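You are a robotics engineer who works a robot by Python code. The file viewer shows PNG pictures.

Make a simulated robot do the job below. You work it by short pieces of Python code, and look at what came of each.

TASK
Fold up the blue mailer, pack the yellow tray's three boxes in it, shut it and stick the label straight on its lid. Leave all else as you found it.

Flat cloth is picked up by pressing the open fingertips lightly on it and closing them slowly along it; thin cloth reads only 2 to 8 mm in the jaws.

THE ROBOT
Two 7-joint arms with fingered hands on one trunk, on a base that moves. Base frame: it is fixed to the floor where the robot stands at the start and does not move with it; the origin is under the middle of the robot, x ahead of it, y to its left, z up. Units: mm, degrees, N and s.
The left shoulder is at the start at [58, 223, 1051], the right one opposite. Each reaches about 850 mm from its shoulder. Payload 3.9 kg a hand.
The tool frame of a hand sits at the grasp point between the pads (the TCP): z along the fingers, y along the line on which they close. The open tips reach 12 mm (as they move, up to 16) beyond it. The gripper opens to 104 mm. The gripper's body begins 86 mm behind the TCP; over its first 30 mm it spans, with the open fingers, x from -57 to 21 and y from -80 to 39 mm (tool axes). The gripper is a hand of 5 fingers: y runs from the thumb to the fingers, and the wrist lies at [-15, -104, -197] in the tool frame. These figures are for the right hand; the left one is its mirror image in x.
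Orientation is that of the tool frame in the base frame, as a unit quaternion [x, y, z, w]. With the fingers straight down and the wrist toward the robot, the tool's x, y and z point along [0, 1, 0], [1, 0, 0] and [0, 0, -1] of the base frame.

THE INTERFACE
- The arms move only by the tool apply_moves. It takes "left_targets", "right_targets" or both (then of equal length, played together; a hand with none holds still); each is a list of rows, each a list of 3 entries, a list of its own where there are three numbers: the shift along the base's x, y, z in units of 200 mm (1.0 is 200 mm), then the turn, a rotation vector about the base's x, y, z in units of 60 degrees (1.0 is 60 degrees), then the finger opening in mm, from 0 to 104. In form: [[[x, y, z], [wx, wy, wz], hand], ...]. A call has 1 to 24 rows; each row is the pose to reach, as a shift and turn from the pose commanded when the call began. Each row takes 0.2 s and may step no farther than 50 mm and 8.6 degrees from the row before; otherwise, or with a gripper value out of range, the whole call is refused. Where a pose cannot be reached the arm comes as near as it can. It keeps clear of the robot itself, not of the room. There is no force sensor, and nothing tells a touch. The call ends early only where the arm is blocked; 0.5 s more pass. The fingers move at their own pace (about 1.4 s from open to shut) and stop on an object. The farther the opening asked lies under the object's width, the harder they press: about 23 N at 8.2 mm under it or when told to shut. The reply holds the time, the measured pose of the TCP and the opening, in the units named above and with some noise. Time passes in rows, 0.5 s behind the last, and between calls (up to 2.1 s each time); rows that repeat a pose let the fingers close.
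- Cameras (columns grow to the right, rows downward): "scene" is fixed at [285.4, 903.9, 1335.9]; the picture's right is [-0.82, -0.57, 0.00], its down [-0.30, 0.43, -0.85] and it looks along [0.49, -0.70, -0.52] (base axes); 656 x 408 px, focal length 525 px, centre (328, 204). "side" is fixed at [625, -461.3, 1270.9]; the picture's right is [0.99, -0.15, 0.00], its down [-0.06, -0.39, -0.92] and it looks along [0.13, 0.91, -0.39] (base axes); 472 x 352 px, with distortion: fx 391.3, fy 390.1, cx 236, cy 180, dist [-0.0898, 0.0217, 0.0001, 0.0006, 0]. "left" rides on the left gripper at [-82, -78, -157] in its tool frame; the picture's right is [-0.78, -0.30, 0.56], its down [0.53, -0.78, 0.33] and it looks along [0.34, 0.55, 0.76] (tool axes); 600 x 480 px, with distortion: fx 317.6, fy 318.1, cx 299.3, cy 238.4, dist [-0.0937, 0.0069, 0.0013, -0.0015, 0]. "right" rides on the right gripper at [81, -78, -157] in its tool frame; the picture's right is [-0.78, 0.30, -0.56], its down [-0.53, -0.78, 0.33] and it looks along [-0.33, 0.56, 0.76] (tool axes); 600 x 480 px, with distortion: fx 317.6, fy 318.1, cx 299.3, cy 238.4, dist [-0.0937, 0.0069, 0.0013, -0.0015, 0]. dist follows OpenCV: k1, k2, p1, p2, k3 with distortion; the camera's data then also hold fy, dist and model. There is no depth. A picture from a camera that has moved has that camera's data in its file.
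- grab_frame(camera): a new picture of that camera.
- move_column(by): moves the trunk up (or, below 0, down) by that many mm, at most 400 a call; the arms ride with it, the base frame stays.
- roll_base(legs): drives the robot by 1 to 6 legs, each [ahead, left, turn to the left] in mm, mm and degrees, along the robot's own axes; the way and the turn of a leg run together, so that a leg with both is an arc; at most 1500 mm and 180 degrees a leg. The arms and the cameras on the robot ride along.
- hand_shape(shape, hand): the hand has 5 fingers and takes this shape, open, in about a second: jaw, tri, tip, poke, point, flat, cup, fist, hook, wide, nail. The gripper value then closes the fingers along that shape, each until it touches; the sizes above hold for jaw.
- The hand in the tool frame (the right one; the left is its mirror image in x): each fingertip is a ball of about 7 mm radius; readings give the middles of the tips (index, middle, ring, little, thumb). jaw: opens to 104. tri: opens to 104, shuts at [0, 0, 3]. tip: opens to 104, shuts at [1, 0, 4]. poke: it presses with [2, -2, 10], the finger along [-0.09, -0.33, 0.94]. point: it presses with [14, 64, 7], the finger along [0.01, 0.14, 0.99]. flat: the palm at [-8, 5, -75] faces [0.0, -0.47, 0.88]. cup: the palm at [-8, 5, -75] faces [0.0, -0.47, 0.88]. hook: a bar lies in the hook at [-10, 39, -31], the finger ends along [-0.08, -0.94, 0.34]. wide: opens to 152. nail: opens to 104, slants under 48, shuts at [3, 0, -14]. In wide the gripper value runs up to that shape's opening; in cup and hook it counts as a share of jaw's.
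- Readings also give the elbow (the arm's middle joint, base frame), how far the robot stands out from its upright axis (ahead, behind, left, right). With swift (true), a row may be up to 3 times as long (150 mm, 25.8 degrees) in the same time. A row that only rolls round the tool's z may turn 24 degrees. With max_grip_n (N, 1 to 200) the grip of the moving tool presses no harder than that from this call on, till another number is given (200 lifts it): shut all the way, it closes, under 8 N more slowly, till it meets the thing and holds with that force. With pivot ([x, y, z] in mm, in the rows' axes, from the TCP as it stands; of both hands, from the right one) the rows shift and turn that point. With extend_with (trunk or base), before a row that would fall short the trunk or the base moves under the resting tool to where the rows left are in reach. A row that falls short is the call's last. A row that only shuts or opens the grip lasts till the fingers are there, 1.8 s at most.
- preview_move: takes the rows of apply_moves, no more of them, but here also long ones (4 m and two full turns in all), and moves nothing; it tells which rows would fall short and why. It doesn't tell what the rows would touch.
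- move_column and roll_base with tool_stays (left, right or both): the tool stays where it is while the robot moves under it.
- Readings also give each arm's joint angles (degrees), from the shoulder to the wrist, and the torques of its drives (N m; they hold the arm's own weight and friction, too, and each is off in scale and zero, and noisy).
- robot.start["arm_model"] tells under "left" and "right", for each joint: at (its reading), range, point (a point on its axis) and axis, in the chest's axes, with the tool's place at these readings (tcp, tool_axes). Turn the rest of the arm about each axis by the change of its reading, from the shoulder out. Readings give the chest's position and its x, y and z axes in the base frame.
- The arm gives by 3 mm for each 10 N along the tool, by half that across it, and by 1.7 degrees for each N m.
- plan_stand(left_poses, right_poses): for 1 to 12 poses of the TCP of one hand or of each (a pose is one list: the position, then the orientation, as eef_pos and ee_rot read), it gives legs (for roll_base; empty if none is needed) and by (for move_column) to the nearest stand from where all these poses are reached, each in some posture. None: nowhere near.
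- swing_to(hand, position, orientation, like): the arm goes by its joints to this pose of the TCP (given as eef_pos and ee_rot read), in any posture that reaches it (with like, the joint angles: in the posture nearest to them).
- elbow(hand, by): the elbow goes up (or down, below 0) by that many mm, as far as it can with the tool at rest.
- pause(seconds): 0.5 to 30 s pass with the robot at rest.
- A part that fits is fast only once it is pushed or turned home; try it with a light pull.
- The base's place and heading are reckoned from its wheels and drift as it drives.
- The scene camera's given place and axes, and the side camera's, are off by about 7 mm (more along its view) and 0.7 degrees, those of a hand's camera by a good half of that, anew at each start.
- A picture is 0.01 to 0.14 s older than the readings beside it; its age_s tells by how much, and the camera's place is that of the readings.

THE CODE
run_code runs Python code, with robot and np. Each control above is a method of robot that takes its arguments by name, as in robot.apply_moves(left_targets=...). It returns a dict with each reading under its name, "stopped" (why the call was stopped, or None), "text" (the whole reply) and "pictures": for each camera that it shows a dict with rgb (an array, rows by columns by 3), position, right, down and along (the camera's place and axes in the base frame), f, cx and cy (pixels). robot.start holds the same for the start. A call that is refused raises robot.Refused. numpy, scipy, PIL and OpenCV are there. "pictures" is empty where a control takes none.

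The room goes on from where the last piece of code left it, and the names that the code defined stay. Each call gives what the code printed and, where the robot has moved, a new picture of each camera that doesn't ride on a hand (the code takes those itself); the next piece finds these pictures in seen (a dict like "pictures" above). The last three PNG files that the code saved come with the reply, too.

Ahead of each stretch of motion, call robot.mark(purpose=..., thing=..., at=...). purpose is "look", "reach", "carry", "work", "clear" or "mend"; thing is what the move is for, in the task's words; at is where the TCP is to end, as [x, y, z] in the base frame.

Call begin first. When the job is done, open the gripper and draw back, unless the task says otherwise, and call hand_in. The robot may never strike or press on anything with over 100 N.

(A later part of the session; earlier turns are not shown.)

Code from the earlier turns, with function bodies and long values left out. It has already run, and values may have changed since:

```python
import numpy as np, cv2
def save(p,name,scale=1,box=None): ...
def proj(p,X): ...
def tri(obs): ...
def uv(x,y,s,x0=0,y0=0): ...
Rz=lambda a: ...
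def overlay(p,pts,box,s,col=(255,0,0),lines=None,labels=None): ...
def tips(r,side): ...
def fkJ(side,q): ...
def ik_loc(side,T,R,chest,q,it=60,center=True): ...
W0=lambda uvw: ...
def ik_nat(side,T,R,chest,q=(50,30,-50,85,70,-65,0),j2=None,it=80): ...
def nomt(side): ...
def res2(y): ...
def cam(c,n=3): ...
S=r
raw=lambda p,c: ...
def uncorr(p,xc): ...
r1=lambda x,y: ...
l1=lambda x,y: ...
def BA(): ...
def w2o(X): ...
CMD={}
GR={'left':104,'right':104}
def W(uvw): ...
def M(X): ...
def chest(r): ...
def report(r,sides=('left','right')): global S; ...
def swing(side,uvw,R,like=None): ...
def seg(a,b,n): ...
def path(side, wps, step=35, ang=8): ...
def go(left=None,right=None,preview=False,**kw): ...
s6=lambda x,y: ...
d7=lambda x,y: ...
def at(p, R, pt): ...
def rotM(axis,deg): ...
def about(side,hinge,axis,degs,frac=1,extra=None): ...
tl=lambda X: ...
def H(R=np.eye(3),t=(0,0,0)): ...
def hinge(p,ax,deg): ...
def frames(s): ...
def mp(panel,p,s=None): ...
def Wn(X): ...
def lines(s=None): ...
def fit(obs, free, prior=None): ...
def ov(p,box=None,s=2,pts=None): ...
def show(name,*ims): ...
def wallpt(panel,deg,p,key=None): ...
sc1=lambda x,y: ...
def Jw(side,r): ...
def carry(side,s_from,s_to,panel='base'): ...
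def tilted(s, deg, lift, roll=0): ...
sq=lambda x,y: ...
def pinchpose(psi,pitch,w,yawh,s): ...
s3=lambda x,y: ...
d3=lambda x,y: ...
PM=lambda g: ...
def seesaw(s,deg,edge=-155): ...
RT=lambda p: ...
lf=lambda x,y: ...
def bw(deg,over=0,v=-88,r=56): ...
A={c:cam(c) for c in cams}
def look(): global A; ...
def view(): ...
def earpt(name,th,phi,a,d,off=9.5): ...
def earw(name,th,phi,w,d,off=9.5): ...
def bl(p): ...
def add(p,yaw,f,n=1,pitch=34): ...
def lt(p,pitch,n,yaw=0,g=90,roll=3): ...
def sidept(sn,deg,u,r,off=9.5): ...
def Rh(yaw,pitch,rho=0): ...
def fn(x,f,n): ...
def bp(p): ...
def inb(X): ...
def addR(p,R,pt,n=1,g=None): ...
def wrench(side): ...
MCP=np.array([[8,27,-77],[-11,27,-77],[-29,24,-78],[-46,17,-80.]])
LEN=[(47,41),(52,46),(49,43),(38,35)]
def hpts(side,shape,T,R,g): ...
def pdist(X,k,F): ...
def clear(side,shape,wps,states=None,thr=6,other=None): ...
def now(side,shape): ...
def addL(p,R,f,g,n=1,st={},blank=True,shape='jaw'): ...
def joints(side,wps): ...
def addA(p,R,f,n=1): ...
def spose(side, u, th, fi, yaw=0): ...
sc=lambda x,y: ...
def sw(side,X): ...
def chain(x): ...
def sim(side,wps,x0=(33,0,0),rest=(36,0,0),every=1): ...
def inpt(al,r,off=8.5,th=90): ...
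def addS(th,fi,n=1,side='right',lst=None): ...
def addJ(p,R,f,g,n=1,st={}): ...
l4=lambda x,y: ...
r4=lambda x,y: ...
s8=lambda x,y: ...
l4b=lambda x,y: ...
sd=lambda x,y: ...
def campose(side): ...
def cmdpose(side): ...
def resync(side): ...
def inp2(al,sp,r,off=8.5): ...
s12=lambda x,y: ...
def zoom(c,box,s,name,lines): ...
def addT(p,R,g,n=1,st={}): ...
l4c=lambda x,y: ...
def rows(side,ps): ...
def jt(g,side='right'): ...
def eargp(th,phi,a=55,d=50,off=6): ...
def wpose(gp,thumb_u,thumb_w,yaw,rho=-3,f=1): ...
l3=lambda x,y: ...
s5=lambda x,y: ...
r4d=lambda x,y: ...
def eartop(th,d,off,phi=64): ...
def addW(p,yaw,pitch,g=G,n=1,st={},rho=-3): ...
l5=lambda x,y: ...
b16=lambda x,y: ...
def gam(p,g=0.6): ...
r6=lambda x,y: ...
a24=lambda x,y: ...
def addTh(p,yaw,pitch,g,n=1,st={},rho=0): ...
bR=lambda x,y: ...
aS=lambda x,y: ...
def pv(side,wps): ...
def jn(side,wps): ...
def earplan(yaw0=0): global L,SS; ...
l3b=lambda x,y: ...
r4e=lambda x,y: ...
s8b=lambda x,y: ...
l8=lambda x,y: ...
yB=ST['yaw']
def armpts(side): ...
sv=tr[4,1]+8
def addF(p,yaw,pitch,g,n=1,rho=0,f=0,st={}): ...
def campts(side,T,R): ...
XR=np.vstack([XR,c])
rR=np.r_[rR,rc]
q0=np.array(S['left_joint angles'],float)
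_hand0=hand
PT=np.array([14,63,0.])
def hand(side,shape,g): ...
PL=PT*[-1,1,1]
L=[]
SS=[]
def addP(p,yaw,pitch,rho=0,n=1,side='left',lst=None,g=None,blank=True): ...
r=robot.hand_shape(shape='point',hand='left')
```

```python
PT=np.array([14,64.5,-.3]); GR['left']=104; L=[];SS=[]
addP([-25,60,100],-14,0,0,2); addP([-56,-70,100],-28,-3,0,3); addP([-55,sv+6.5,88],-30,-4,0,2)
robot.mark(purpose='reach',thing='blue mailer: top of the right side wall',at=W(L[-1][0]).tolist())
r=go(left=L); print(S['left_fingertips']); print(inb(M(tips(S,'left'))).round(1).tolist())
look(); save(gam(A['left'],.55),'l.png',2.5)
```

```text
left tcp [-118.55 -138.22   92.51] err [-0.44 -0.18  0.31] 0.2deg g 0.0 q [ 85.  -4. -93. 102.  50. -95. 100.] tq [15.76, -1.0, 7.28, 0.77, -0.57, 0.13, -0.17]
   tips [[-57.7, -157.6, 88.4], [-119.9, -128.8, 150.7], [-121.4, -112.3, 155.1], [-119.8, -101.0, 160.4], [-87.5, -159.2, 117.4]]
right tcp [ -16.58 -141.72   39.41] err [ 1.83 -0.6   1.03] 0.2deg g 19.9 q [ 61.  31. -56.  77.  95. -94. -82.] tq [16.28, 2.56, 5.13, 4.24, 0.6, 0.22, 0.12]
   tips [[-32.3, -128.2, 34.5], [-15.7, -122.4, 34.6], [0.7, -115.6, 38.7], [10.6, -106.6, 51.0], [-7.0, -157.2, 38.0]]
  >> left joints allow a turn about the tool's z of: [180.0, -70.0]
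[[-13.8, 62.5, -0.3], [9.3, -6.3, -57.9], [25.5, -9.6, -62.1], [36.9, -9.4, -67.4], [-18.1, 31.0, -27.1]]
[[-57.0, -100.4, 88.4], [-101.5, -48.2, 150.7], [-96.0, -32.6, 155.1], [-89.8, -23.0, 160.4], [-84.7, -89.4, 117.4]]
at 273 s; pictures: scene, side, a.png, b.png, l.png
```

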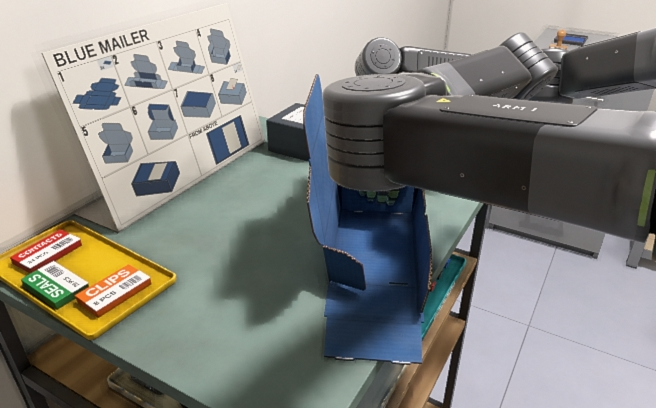

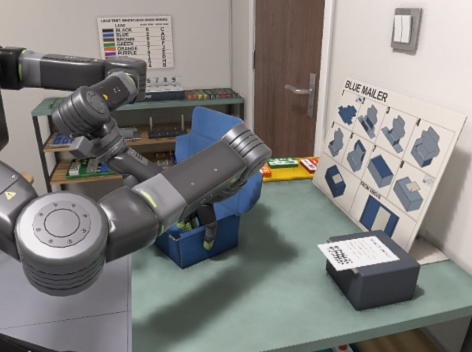

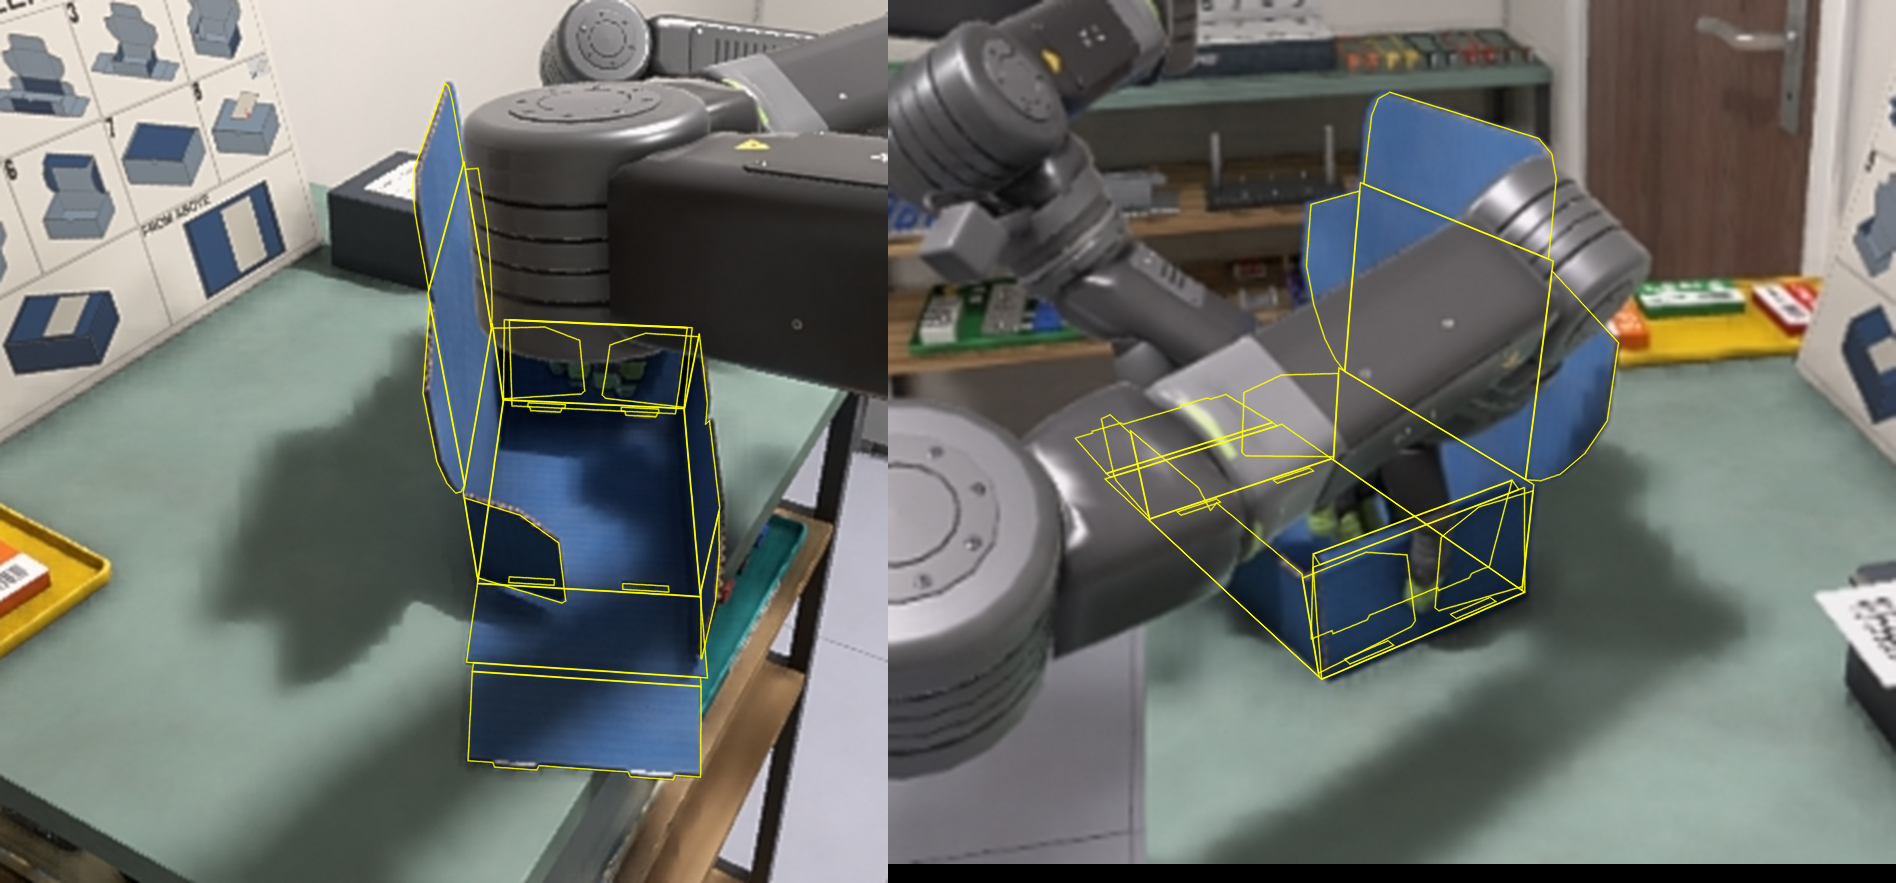

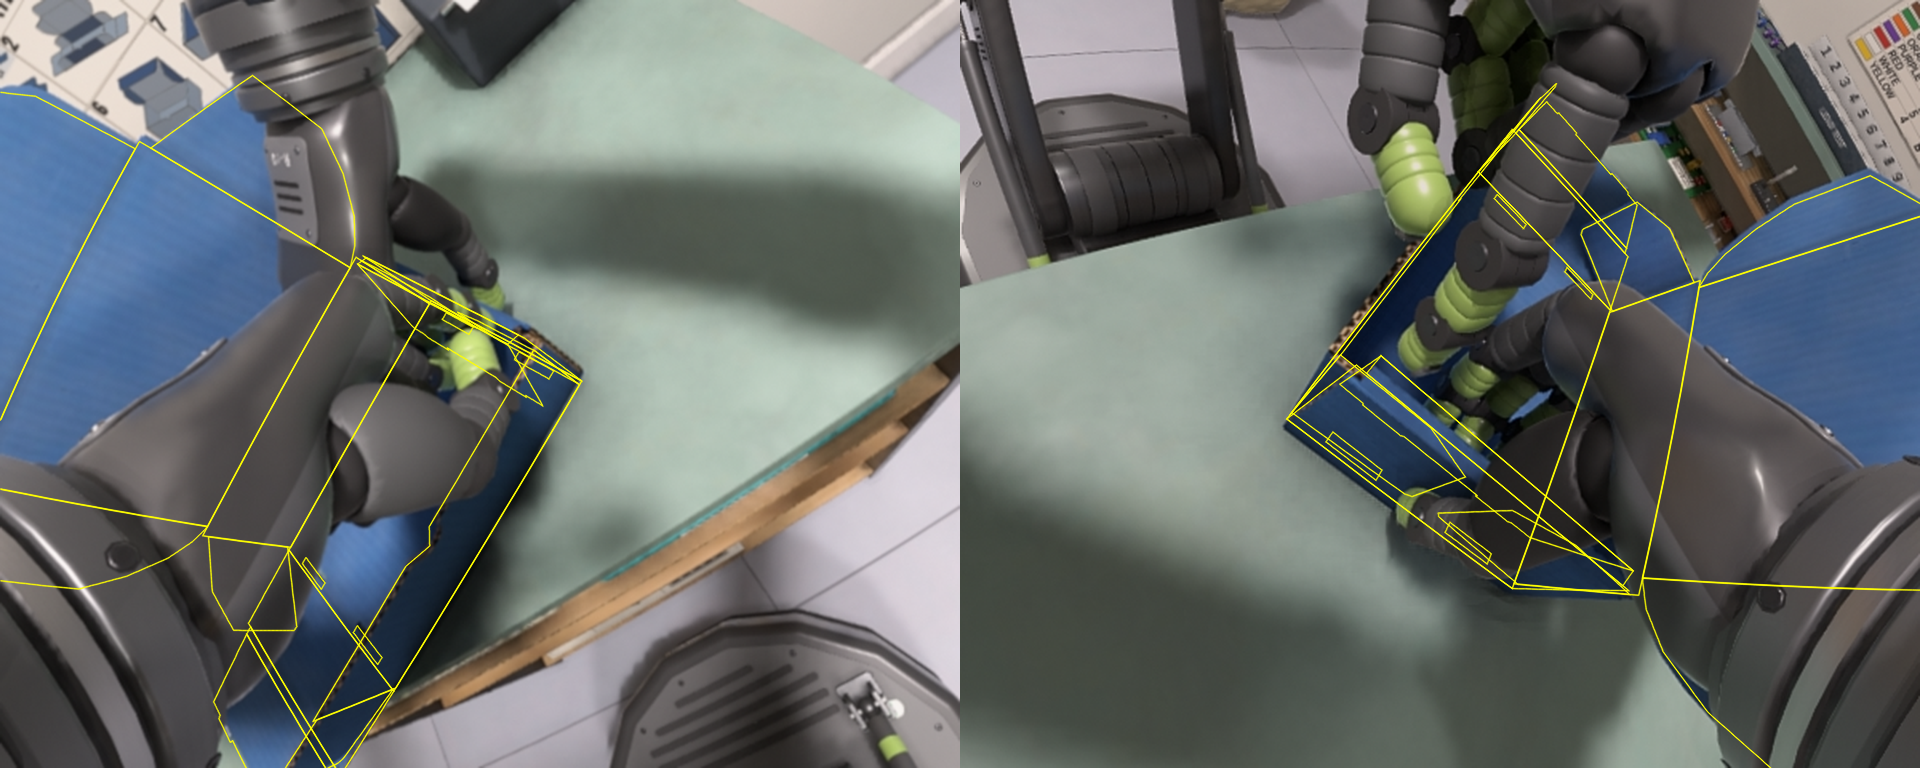

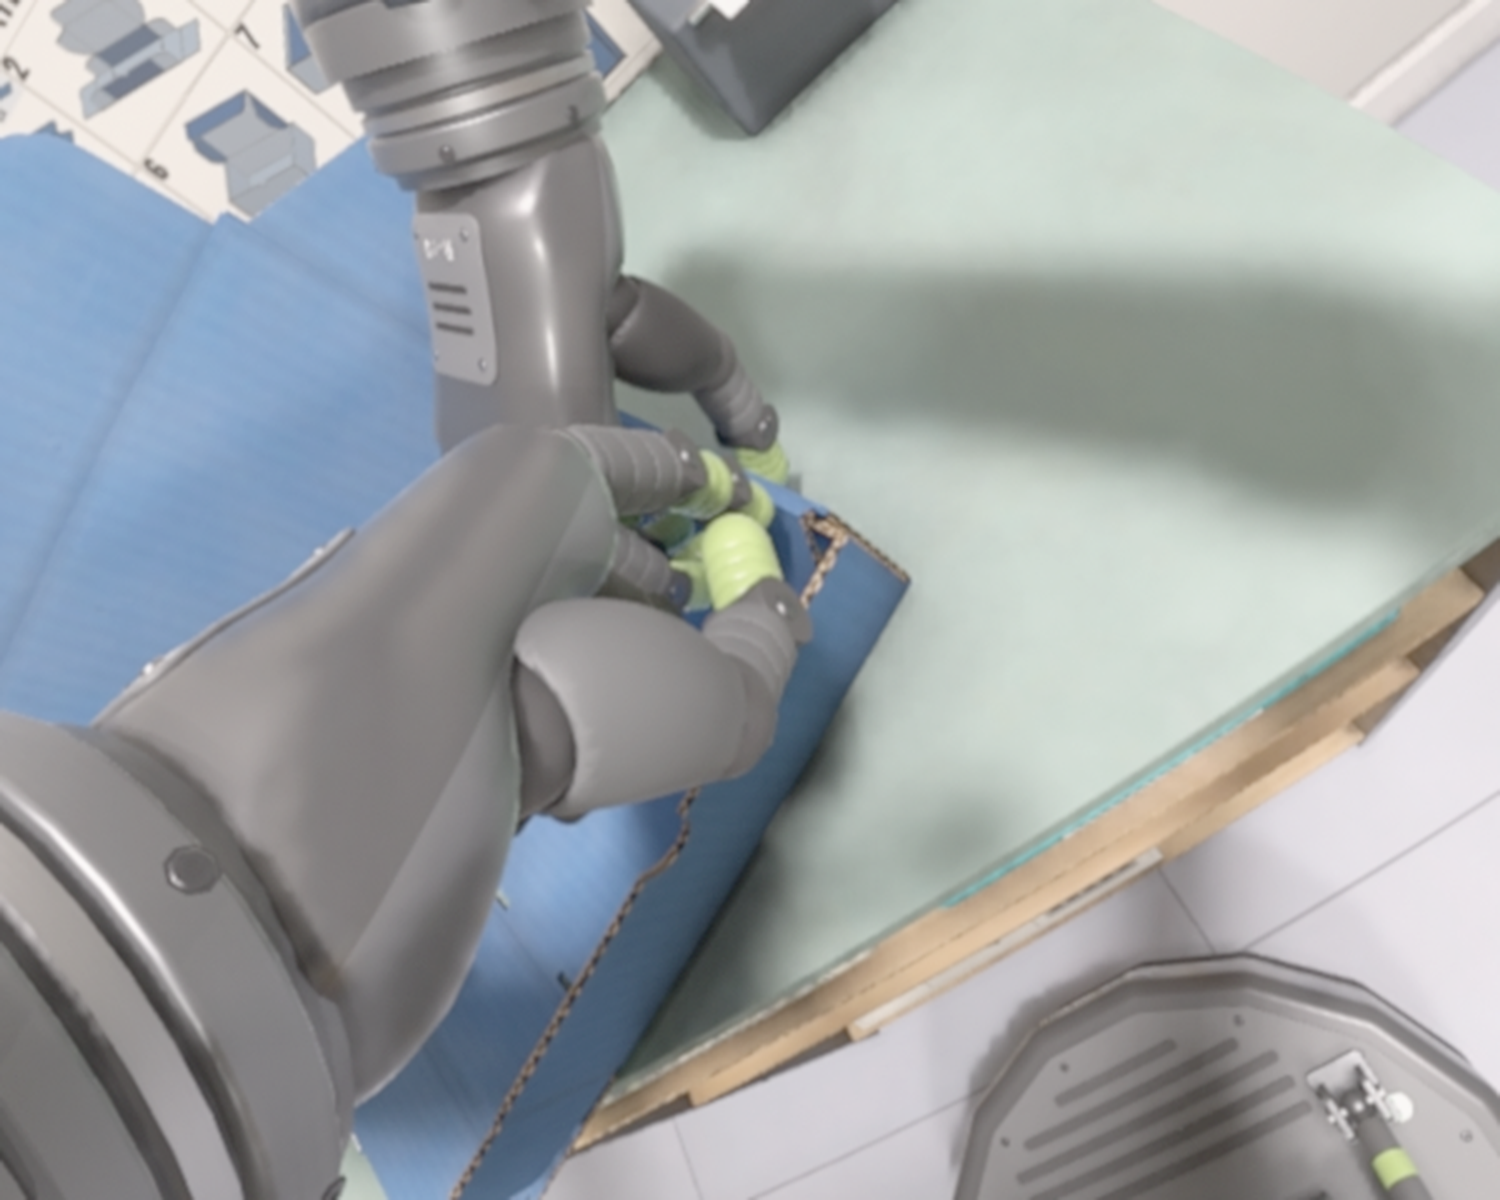

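```python
P=A['left']; Rc=A['right']; tl=tips(S,'left')[0]
def zoom(p,box,s,pts=None,g=.55,lines=None):
    q=dict(p,rgb=gam(p,g)); return overlay(q,pts,box,s,lines=lines)
pts=[tl,W(bp([-64,-108.2,68])),W(bp([-64,-101.7,72])),W(bp([-68,-108.2,-1]))]
show('z.png',zoom(P,(270,170,380,260),9,pts),zoom(Rc,(195,185,315,285),8,pts))
print(proj(P,pts).round(1),proj(Rc,pts).round(1))
```

```text
[[297.9 203.5]
 [324.9 207.9]
 [317.7 213.7]
 [364.3 236.8]] [[290.7 219.3]
 [251.5 235.2]
 [261.5 223.3]
 [202.3 263.1]]
at 273 s; pictures: z.png
```

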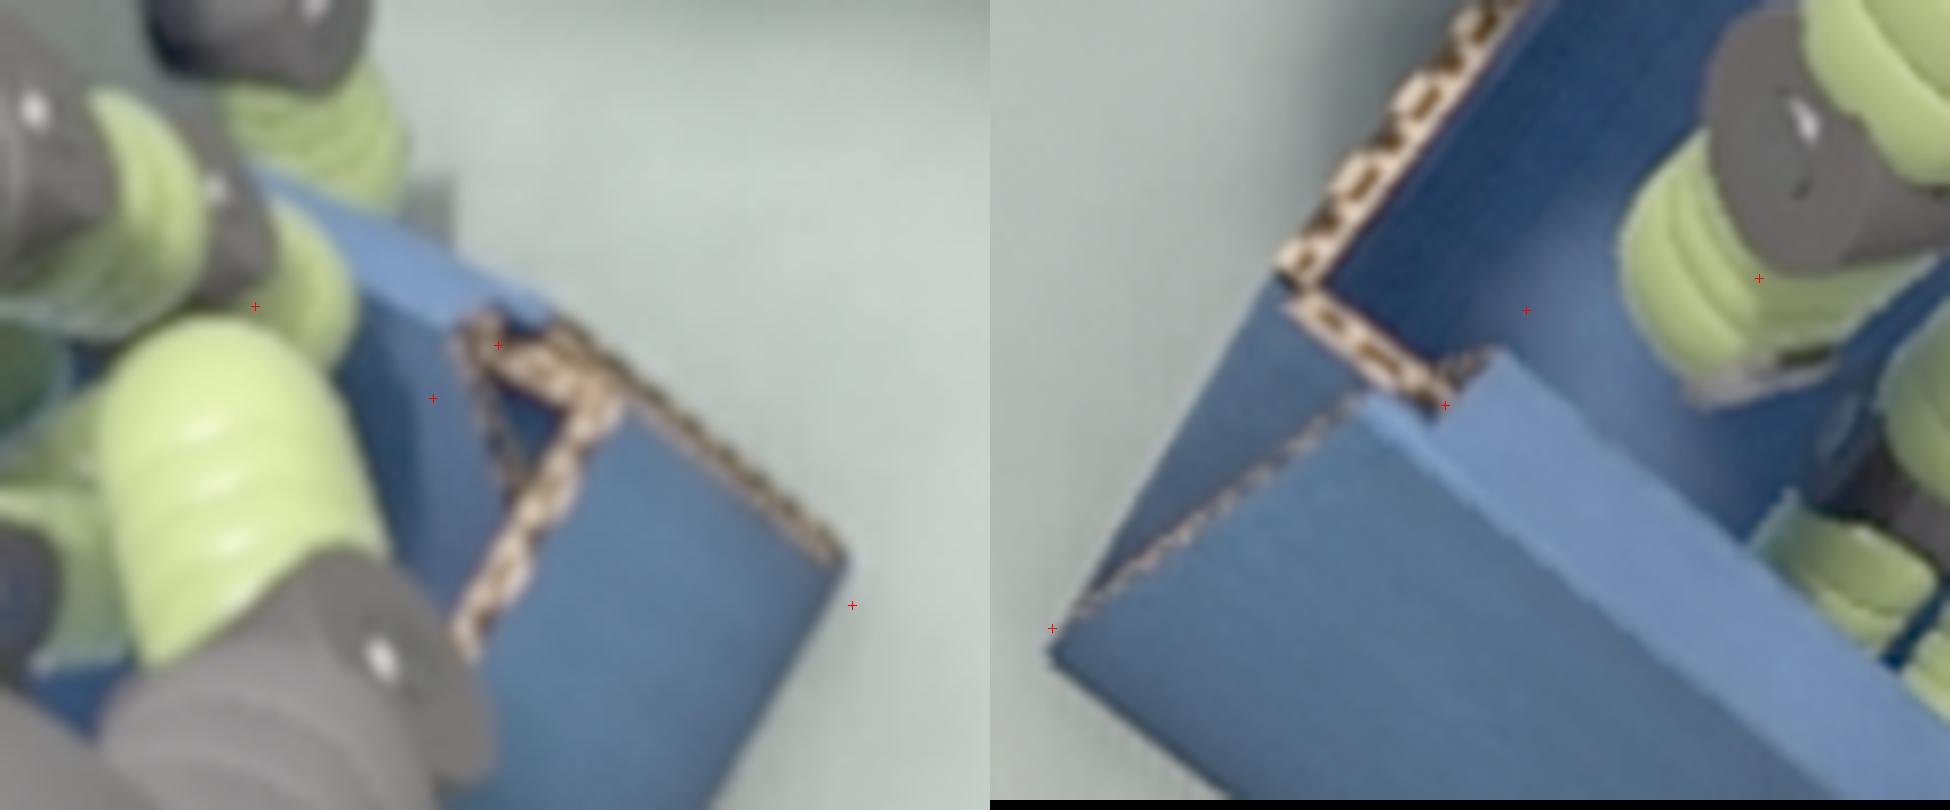

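```python
zl=lambda x,y:np.array(uv(x,y,9,270,170)); zr=lambda x,y:np.array(uv(x-990,y,8,195,185))
for nm,a,b in(('spine inner corner',(452,325),(1503,349)),('spine outer corner',(492,298),(1434,425)),('outer wall top corner',(552,300),(1363,396)),('bottom corner',(850,560),(1047,655)),('front top corner',(622,390),(1272,272)),('tip',(280,297),(1722,290))):
    X,e=tri([(P,zl(*a)),(Rc,zr(*b))]); print(nm,inb(M(X)).round(1),e)
print(inb(M(tips(S,'left')))[0].round(1), inb(M(tips(S,'right'))).round(1).tolist())
```

```text
spine inner corner [[ -64.5 -107.2   75.5]] [0.1, 0.1]
spine outer corner [[ -64.1 -111.3   71.3]] [0.5, 0.5]
outer wall top corner [[ -68.8 -113.1   71.2]] [0.1, 0.1]
bottom corner [[ -67.3 -111.8    3. ]] [0.0, 0.0]
front top corner [[ -77.3 -109.4   69.1]] [0.0, 0.0]
tip [[ -58.1 -102.    87.5]] [0.1, 0.1]
[ -57.  -100.4   88.4] [[-21.6, -84.2, 34.5], [-4.2, -85.9, 34.6], [13.6, -86.6, 38.7], [26.4, -82.5, 51.0], [-10.8, -121.1, 38.0]]
at 273 s; pictures: none, as the robot has not moved
```

```python
PT=np.array([13.8,62.8,-.3]); L=[];SS=[]
addP([-55,-105.7,86],-30,-4,0,1); addP([-55,-105.2,71.5],-30,-4,0,3); L.append((None,None,None,1))
robot.mark(purpose='work',thing='blue mailer: press the right side wall top down',at=W(L[1][0]).tolist())
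r=go(left=L); print(S['left_fingertips']); print(inb(M(tips(S,'left')))[0].round(1).tolist(), inb(M(tips(S,'right'))).round(1).tolist()); wrench('left'); wrench('right')
look(); P=A['left']; Rc=A['right']; show('z.png',zoom(P,(270,170,380,260),9),zoom(Rc,(195,185,315,285),8))
```

```text
left tcp [-115.36 -143.11   80.21] err [-0.38 -1.52  4.63] 1.1deg g 0.0 q [ 84.  -5. -95. 101.  47. -94. 101.] tq [12.32, 0.51, 3.76, -0.11, 0.24, 0.11, -0.22]
   tips [[-53.0, -162.8, 77.7], [-117.8, -133.2, 138.3], [-119.3, -116.8, 142.6], [-117.8, -105.4, 147.8], [-84.8, -164.0, 105.8]]
right tcp [ -16.9  -141.89   39.61] err [ 1.52 -0.78  1.23] 0.3deg g 19.9 q [ 61.  31. -56.  77.  95. -94. -82.] tq [15.66, 2.49, 4.88, 4.48, 0.81, 0.12, 0.29]
   tips [[-32.6, -128.3, 34.7], [-16.0, -122.6, 34.8], [0.5, -115.8, 39.0], [10.4, -106.9, 51.2], [-7.0, -157.8, 37.3]]
  >> left joints allow a turn about the tool's z of: [160.0, -60.0]
[[-13.8, 64.0, -0.7], [9.3, -6.3, -57.9], [25.5, -9.6, -62.1], [36.9, -9.4, -67.4], [-18.1, 31.0, -27.1]]
[-54.9, -107.1, 77.7] [[-22.0, -84.2, 34.7], [-4.5, -85.9, 34.8], [13.3, -86.6, 39.0], [26.0, -82.6, 51.2], [-11.0, -121.6, 37.3]]
left rot [-0.44 -1.05 -0.  ] M [-0.26 -0.62 -0.  ] F [ -3.3 -10.1  15.5]
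right rot [ 0.16 -0.29 -0.02] M [ 0.1  -0.17 -0.01] F [10.2 -5.3  4.3]
at 274 s; pictures: scene, side, a.png, b.png, z.png
```

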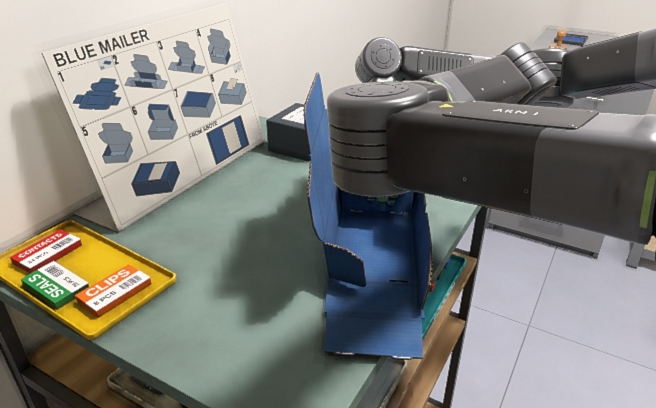

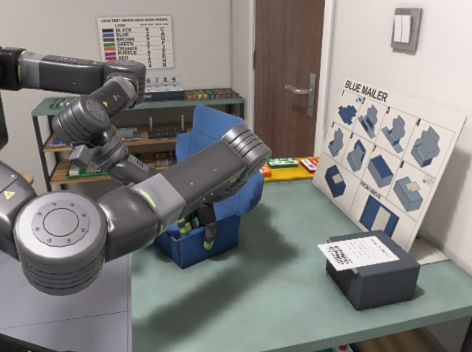

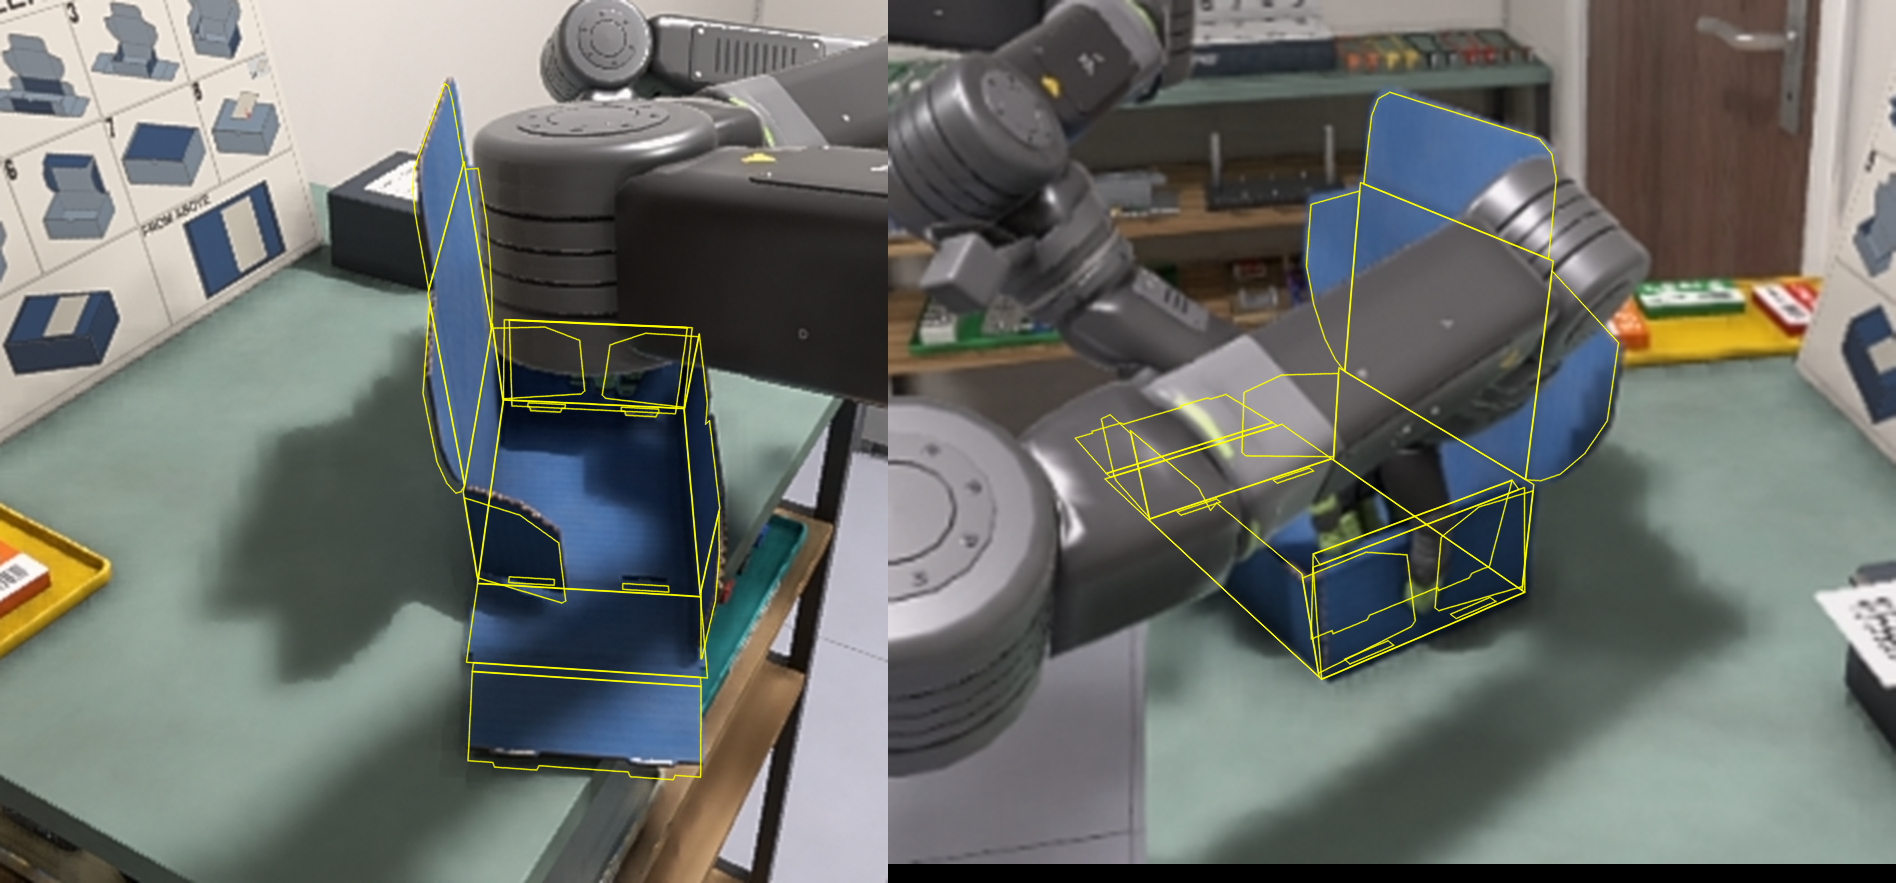

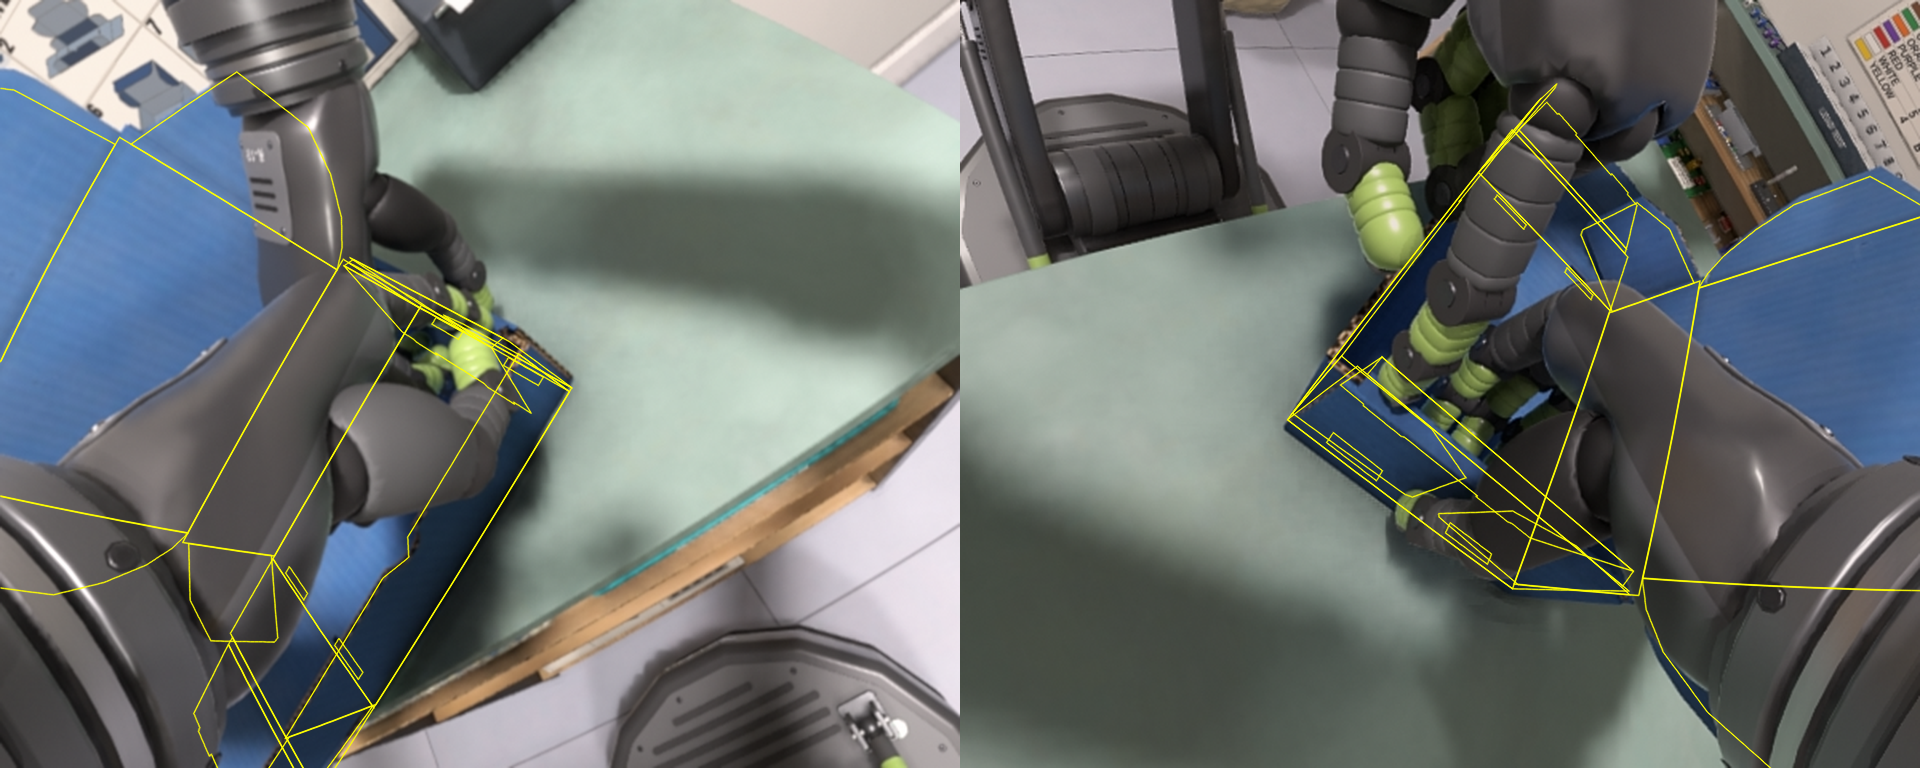

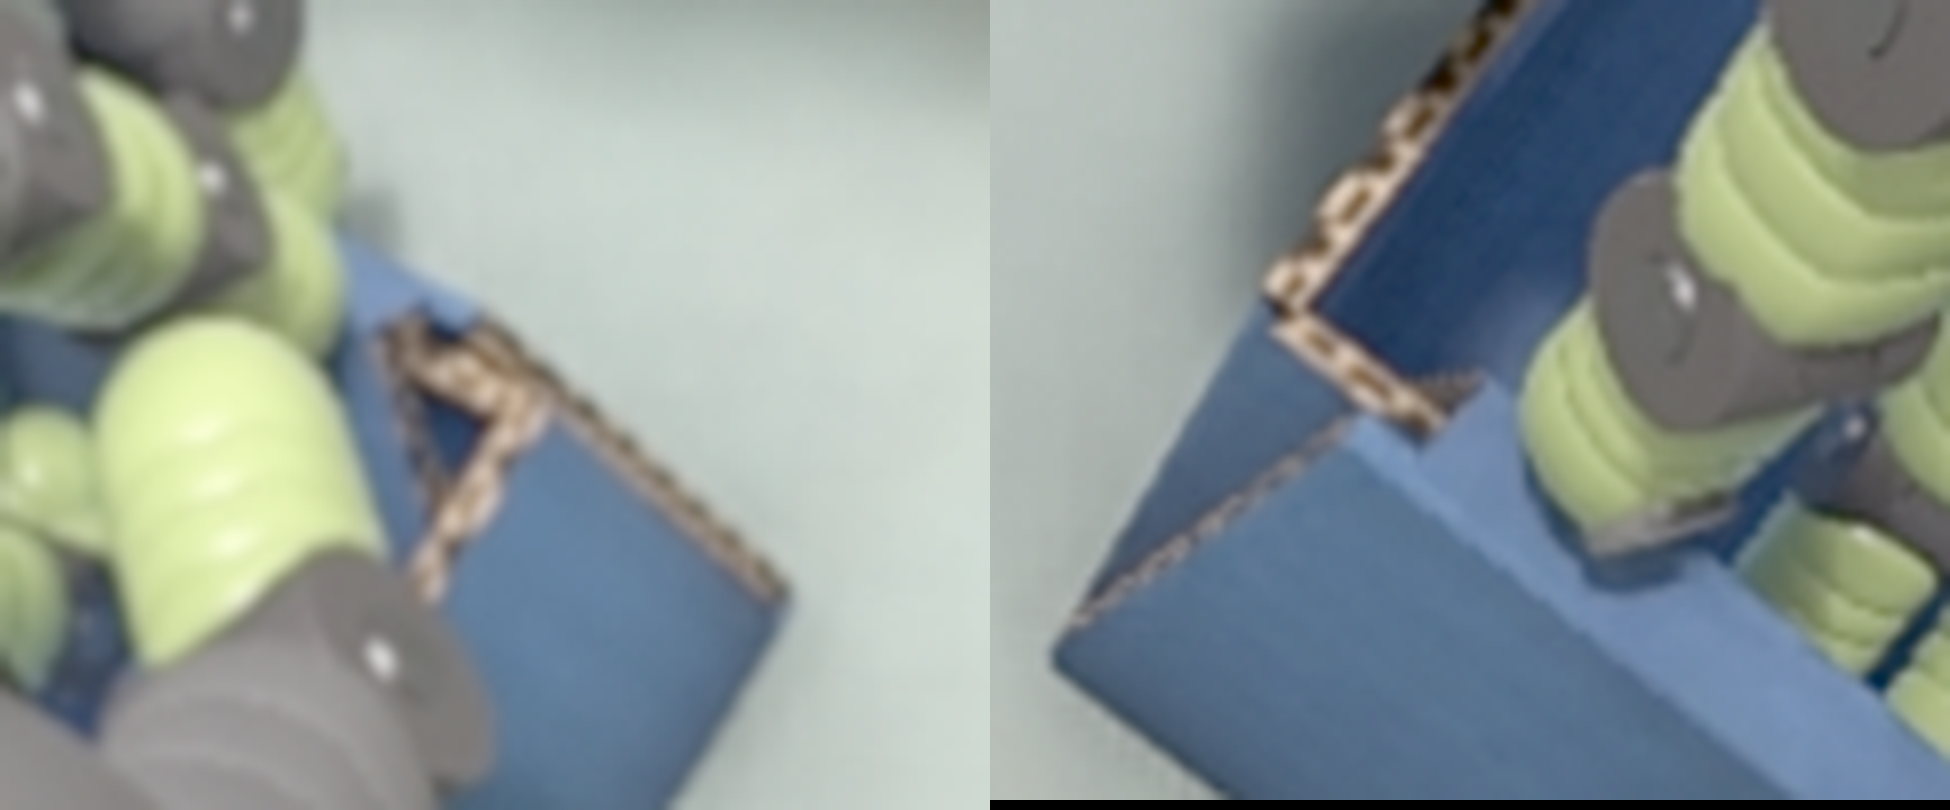

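```python
L=[];SS=[]
addP([-55,-103.5,68],-30,-4,0,2); addP([-55,-103,67],-30,-4,0,4); addP([-55,-103,63.5],-30,-4,0,2); L.append((None,None,None,1))
T0=M(CMD['right'][0]); dB=lambda d:Rz(np.radians(yB))@np.array(d,float)
Rr=[(T0+dB([0,-1,0]),None,17,1),(T0+dB([0,-4,-1]),None,5,2),(T0+dB([0,-5,-2]),None,0,3),(T0+dB([0,-5,-5]),None,0,2),(None,None,None,1)]
robot.mark(purpose='work',thing='blue mailer: press the right inner wall out and its top down',at=W(L[2][0]).tolist())
r=go(left=L,right=Rr); print(S['left_fingertips']); print(inb(M(tips(S,'left')))[0].round(1).tolist(), inb(M(tips(S,'right'))).round(1).tolist()); wrench('left'); wrench('right')
look(); P=A['left']; Rc=A['right']; show('z.png',zoom(P,(270,170,380,260),9),zoom(Rc,(195,185,315,285),8))
```

```text
left tcp [-116.9  -141.17   78.31] err [-1.   -1.58 10.73] 2.6deg g 0.0 q [ 82.  -4. -94. 103.  44. -95. 101.] tq [8.41, -0.14, 0.4, -1.05, 1.66, 0.14, -0.39]
   tips [[-54.7, -162.7, 78.0], [-120.6, -130.5, 136.2], [-122.2, -114.0, 140.2], [-120.8, -102.6, 145.3], [-86.9, -161.7, 104.8]]
right tcp [ -17.63 -145.74   36.31] err [-1.3  -0.08  2.93] 0.4deg g 12.4 q [ 61.  31. -56.  76.  95. -95. -84.] tq [13.49, 1.88, 3.86, 4.46, 0.89, -0.05, 0.27]
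   tips [[-29.5, -137.5, 33.1], [-13.9, -130.1, 32.9], [-0.3, -122.0, 36.7], [10.8, -112.1, 48.4], [-12.4, -151.6, 35.6]]
  >> left joints allow a turn about the tool's z of: [170.0, -60.0]
  >> right joints allow a turn about the tool's z of: [100.0, -100.0]
[[-15.6, 63.9, -1.2], [9.3, -6.3, -57.9], [25.5, -9.6, -62.1], [36.9, -9.4, -67.4], [-18.1, 31.0, -27.1]]
[-56.4, -106.2, 78.0] [[-23.0, -93.8, 33.1], [-5.7, -93.7, 32.9], [10.1, -91.9, 36.7], [24.3, -87.6, 48.4], [-13.3, -113.8, 35.6]]
left rot [-1.2  -2.28  0.02] M [-0.7  -1.34  0.01] F [ -7.7 -11.   36. ]
right rot [ 0.08 -0.42 -0.02] M [ 0.05 -0.25 -0.01] F [-8.4 -0.9  9.7]
at 277 s; pictures: scene, side, a.png, b.png, z.png
```

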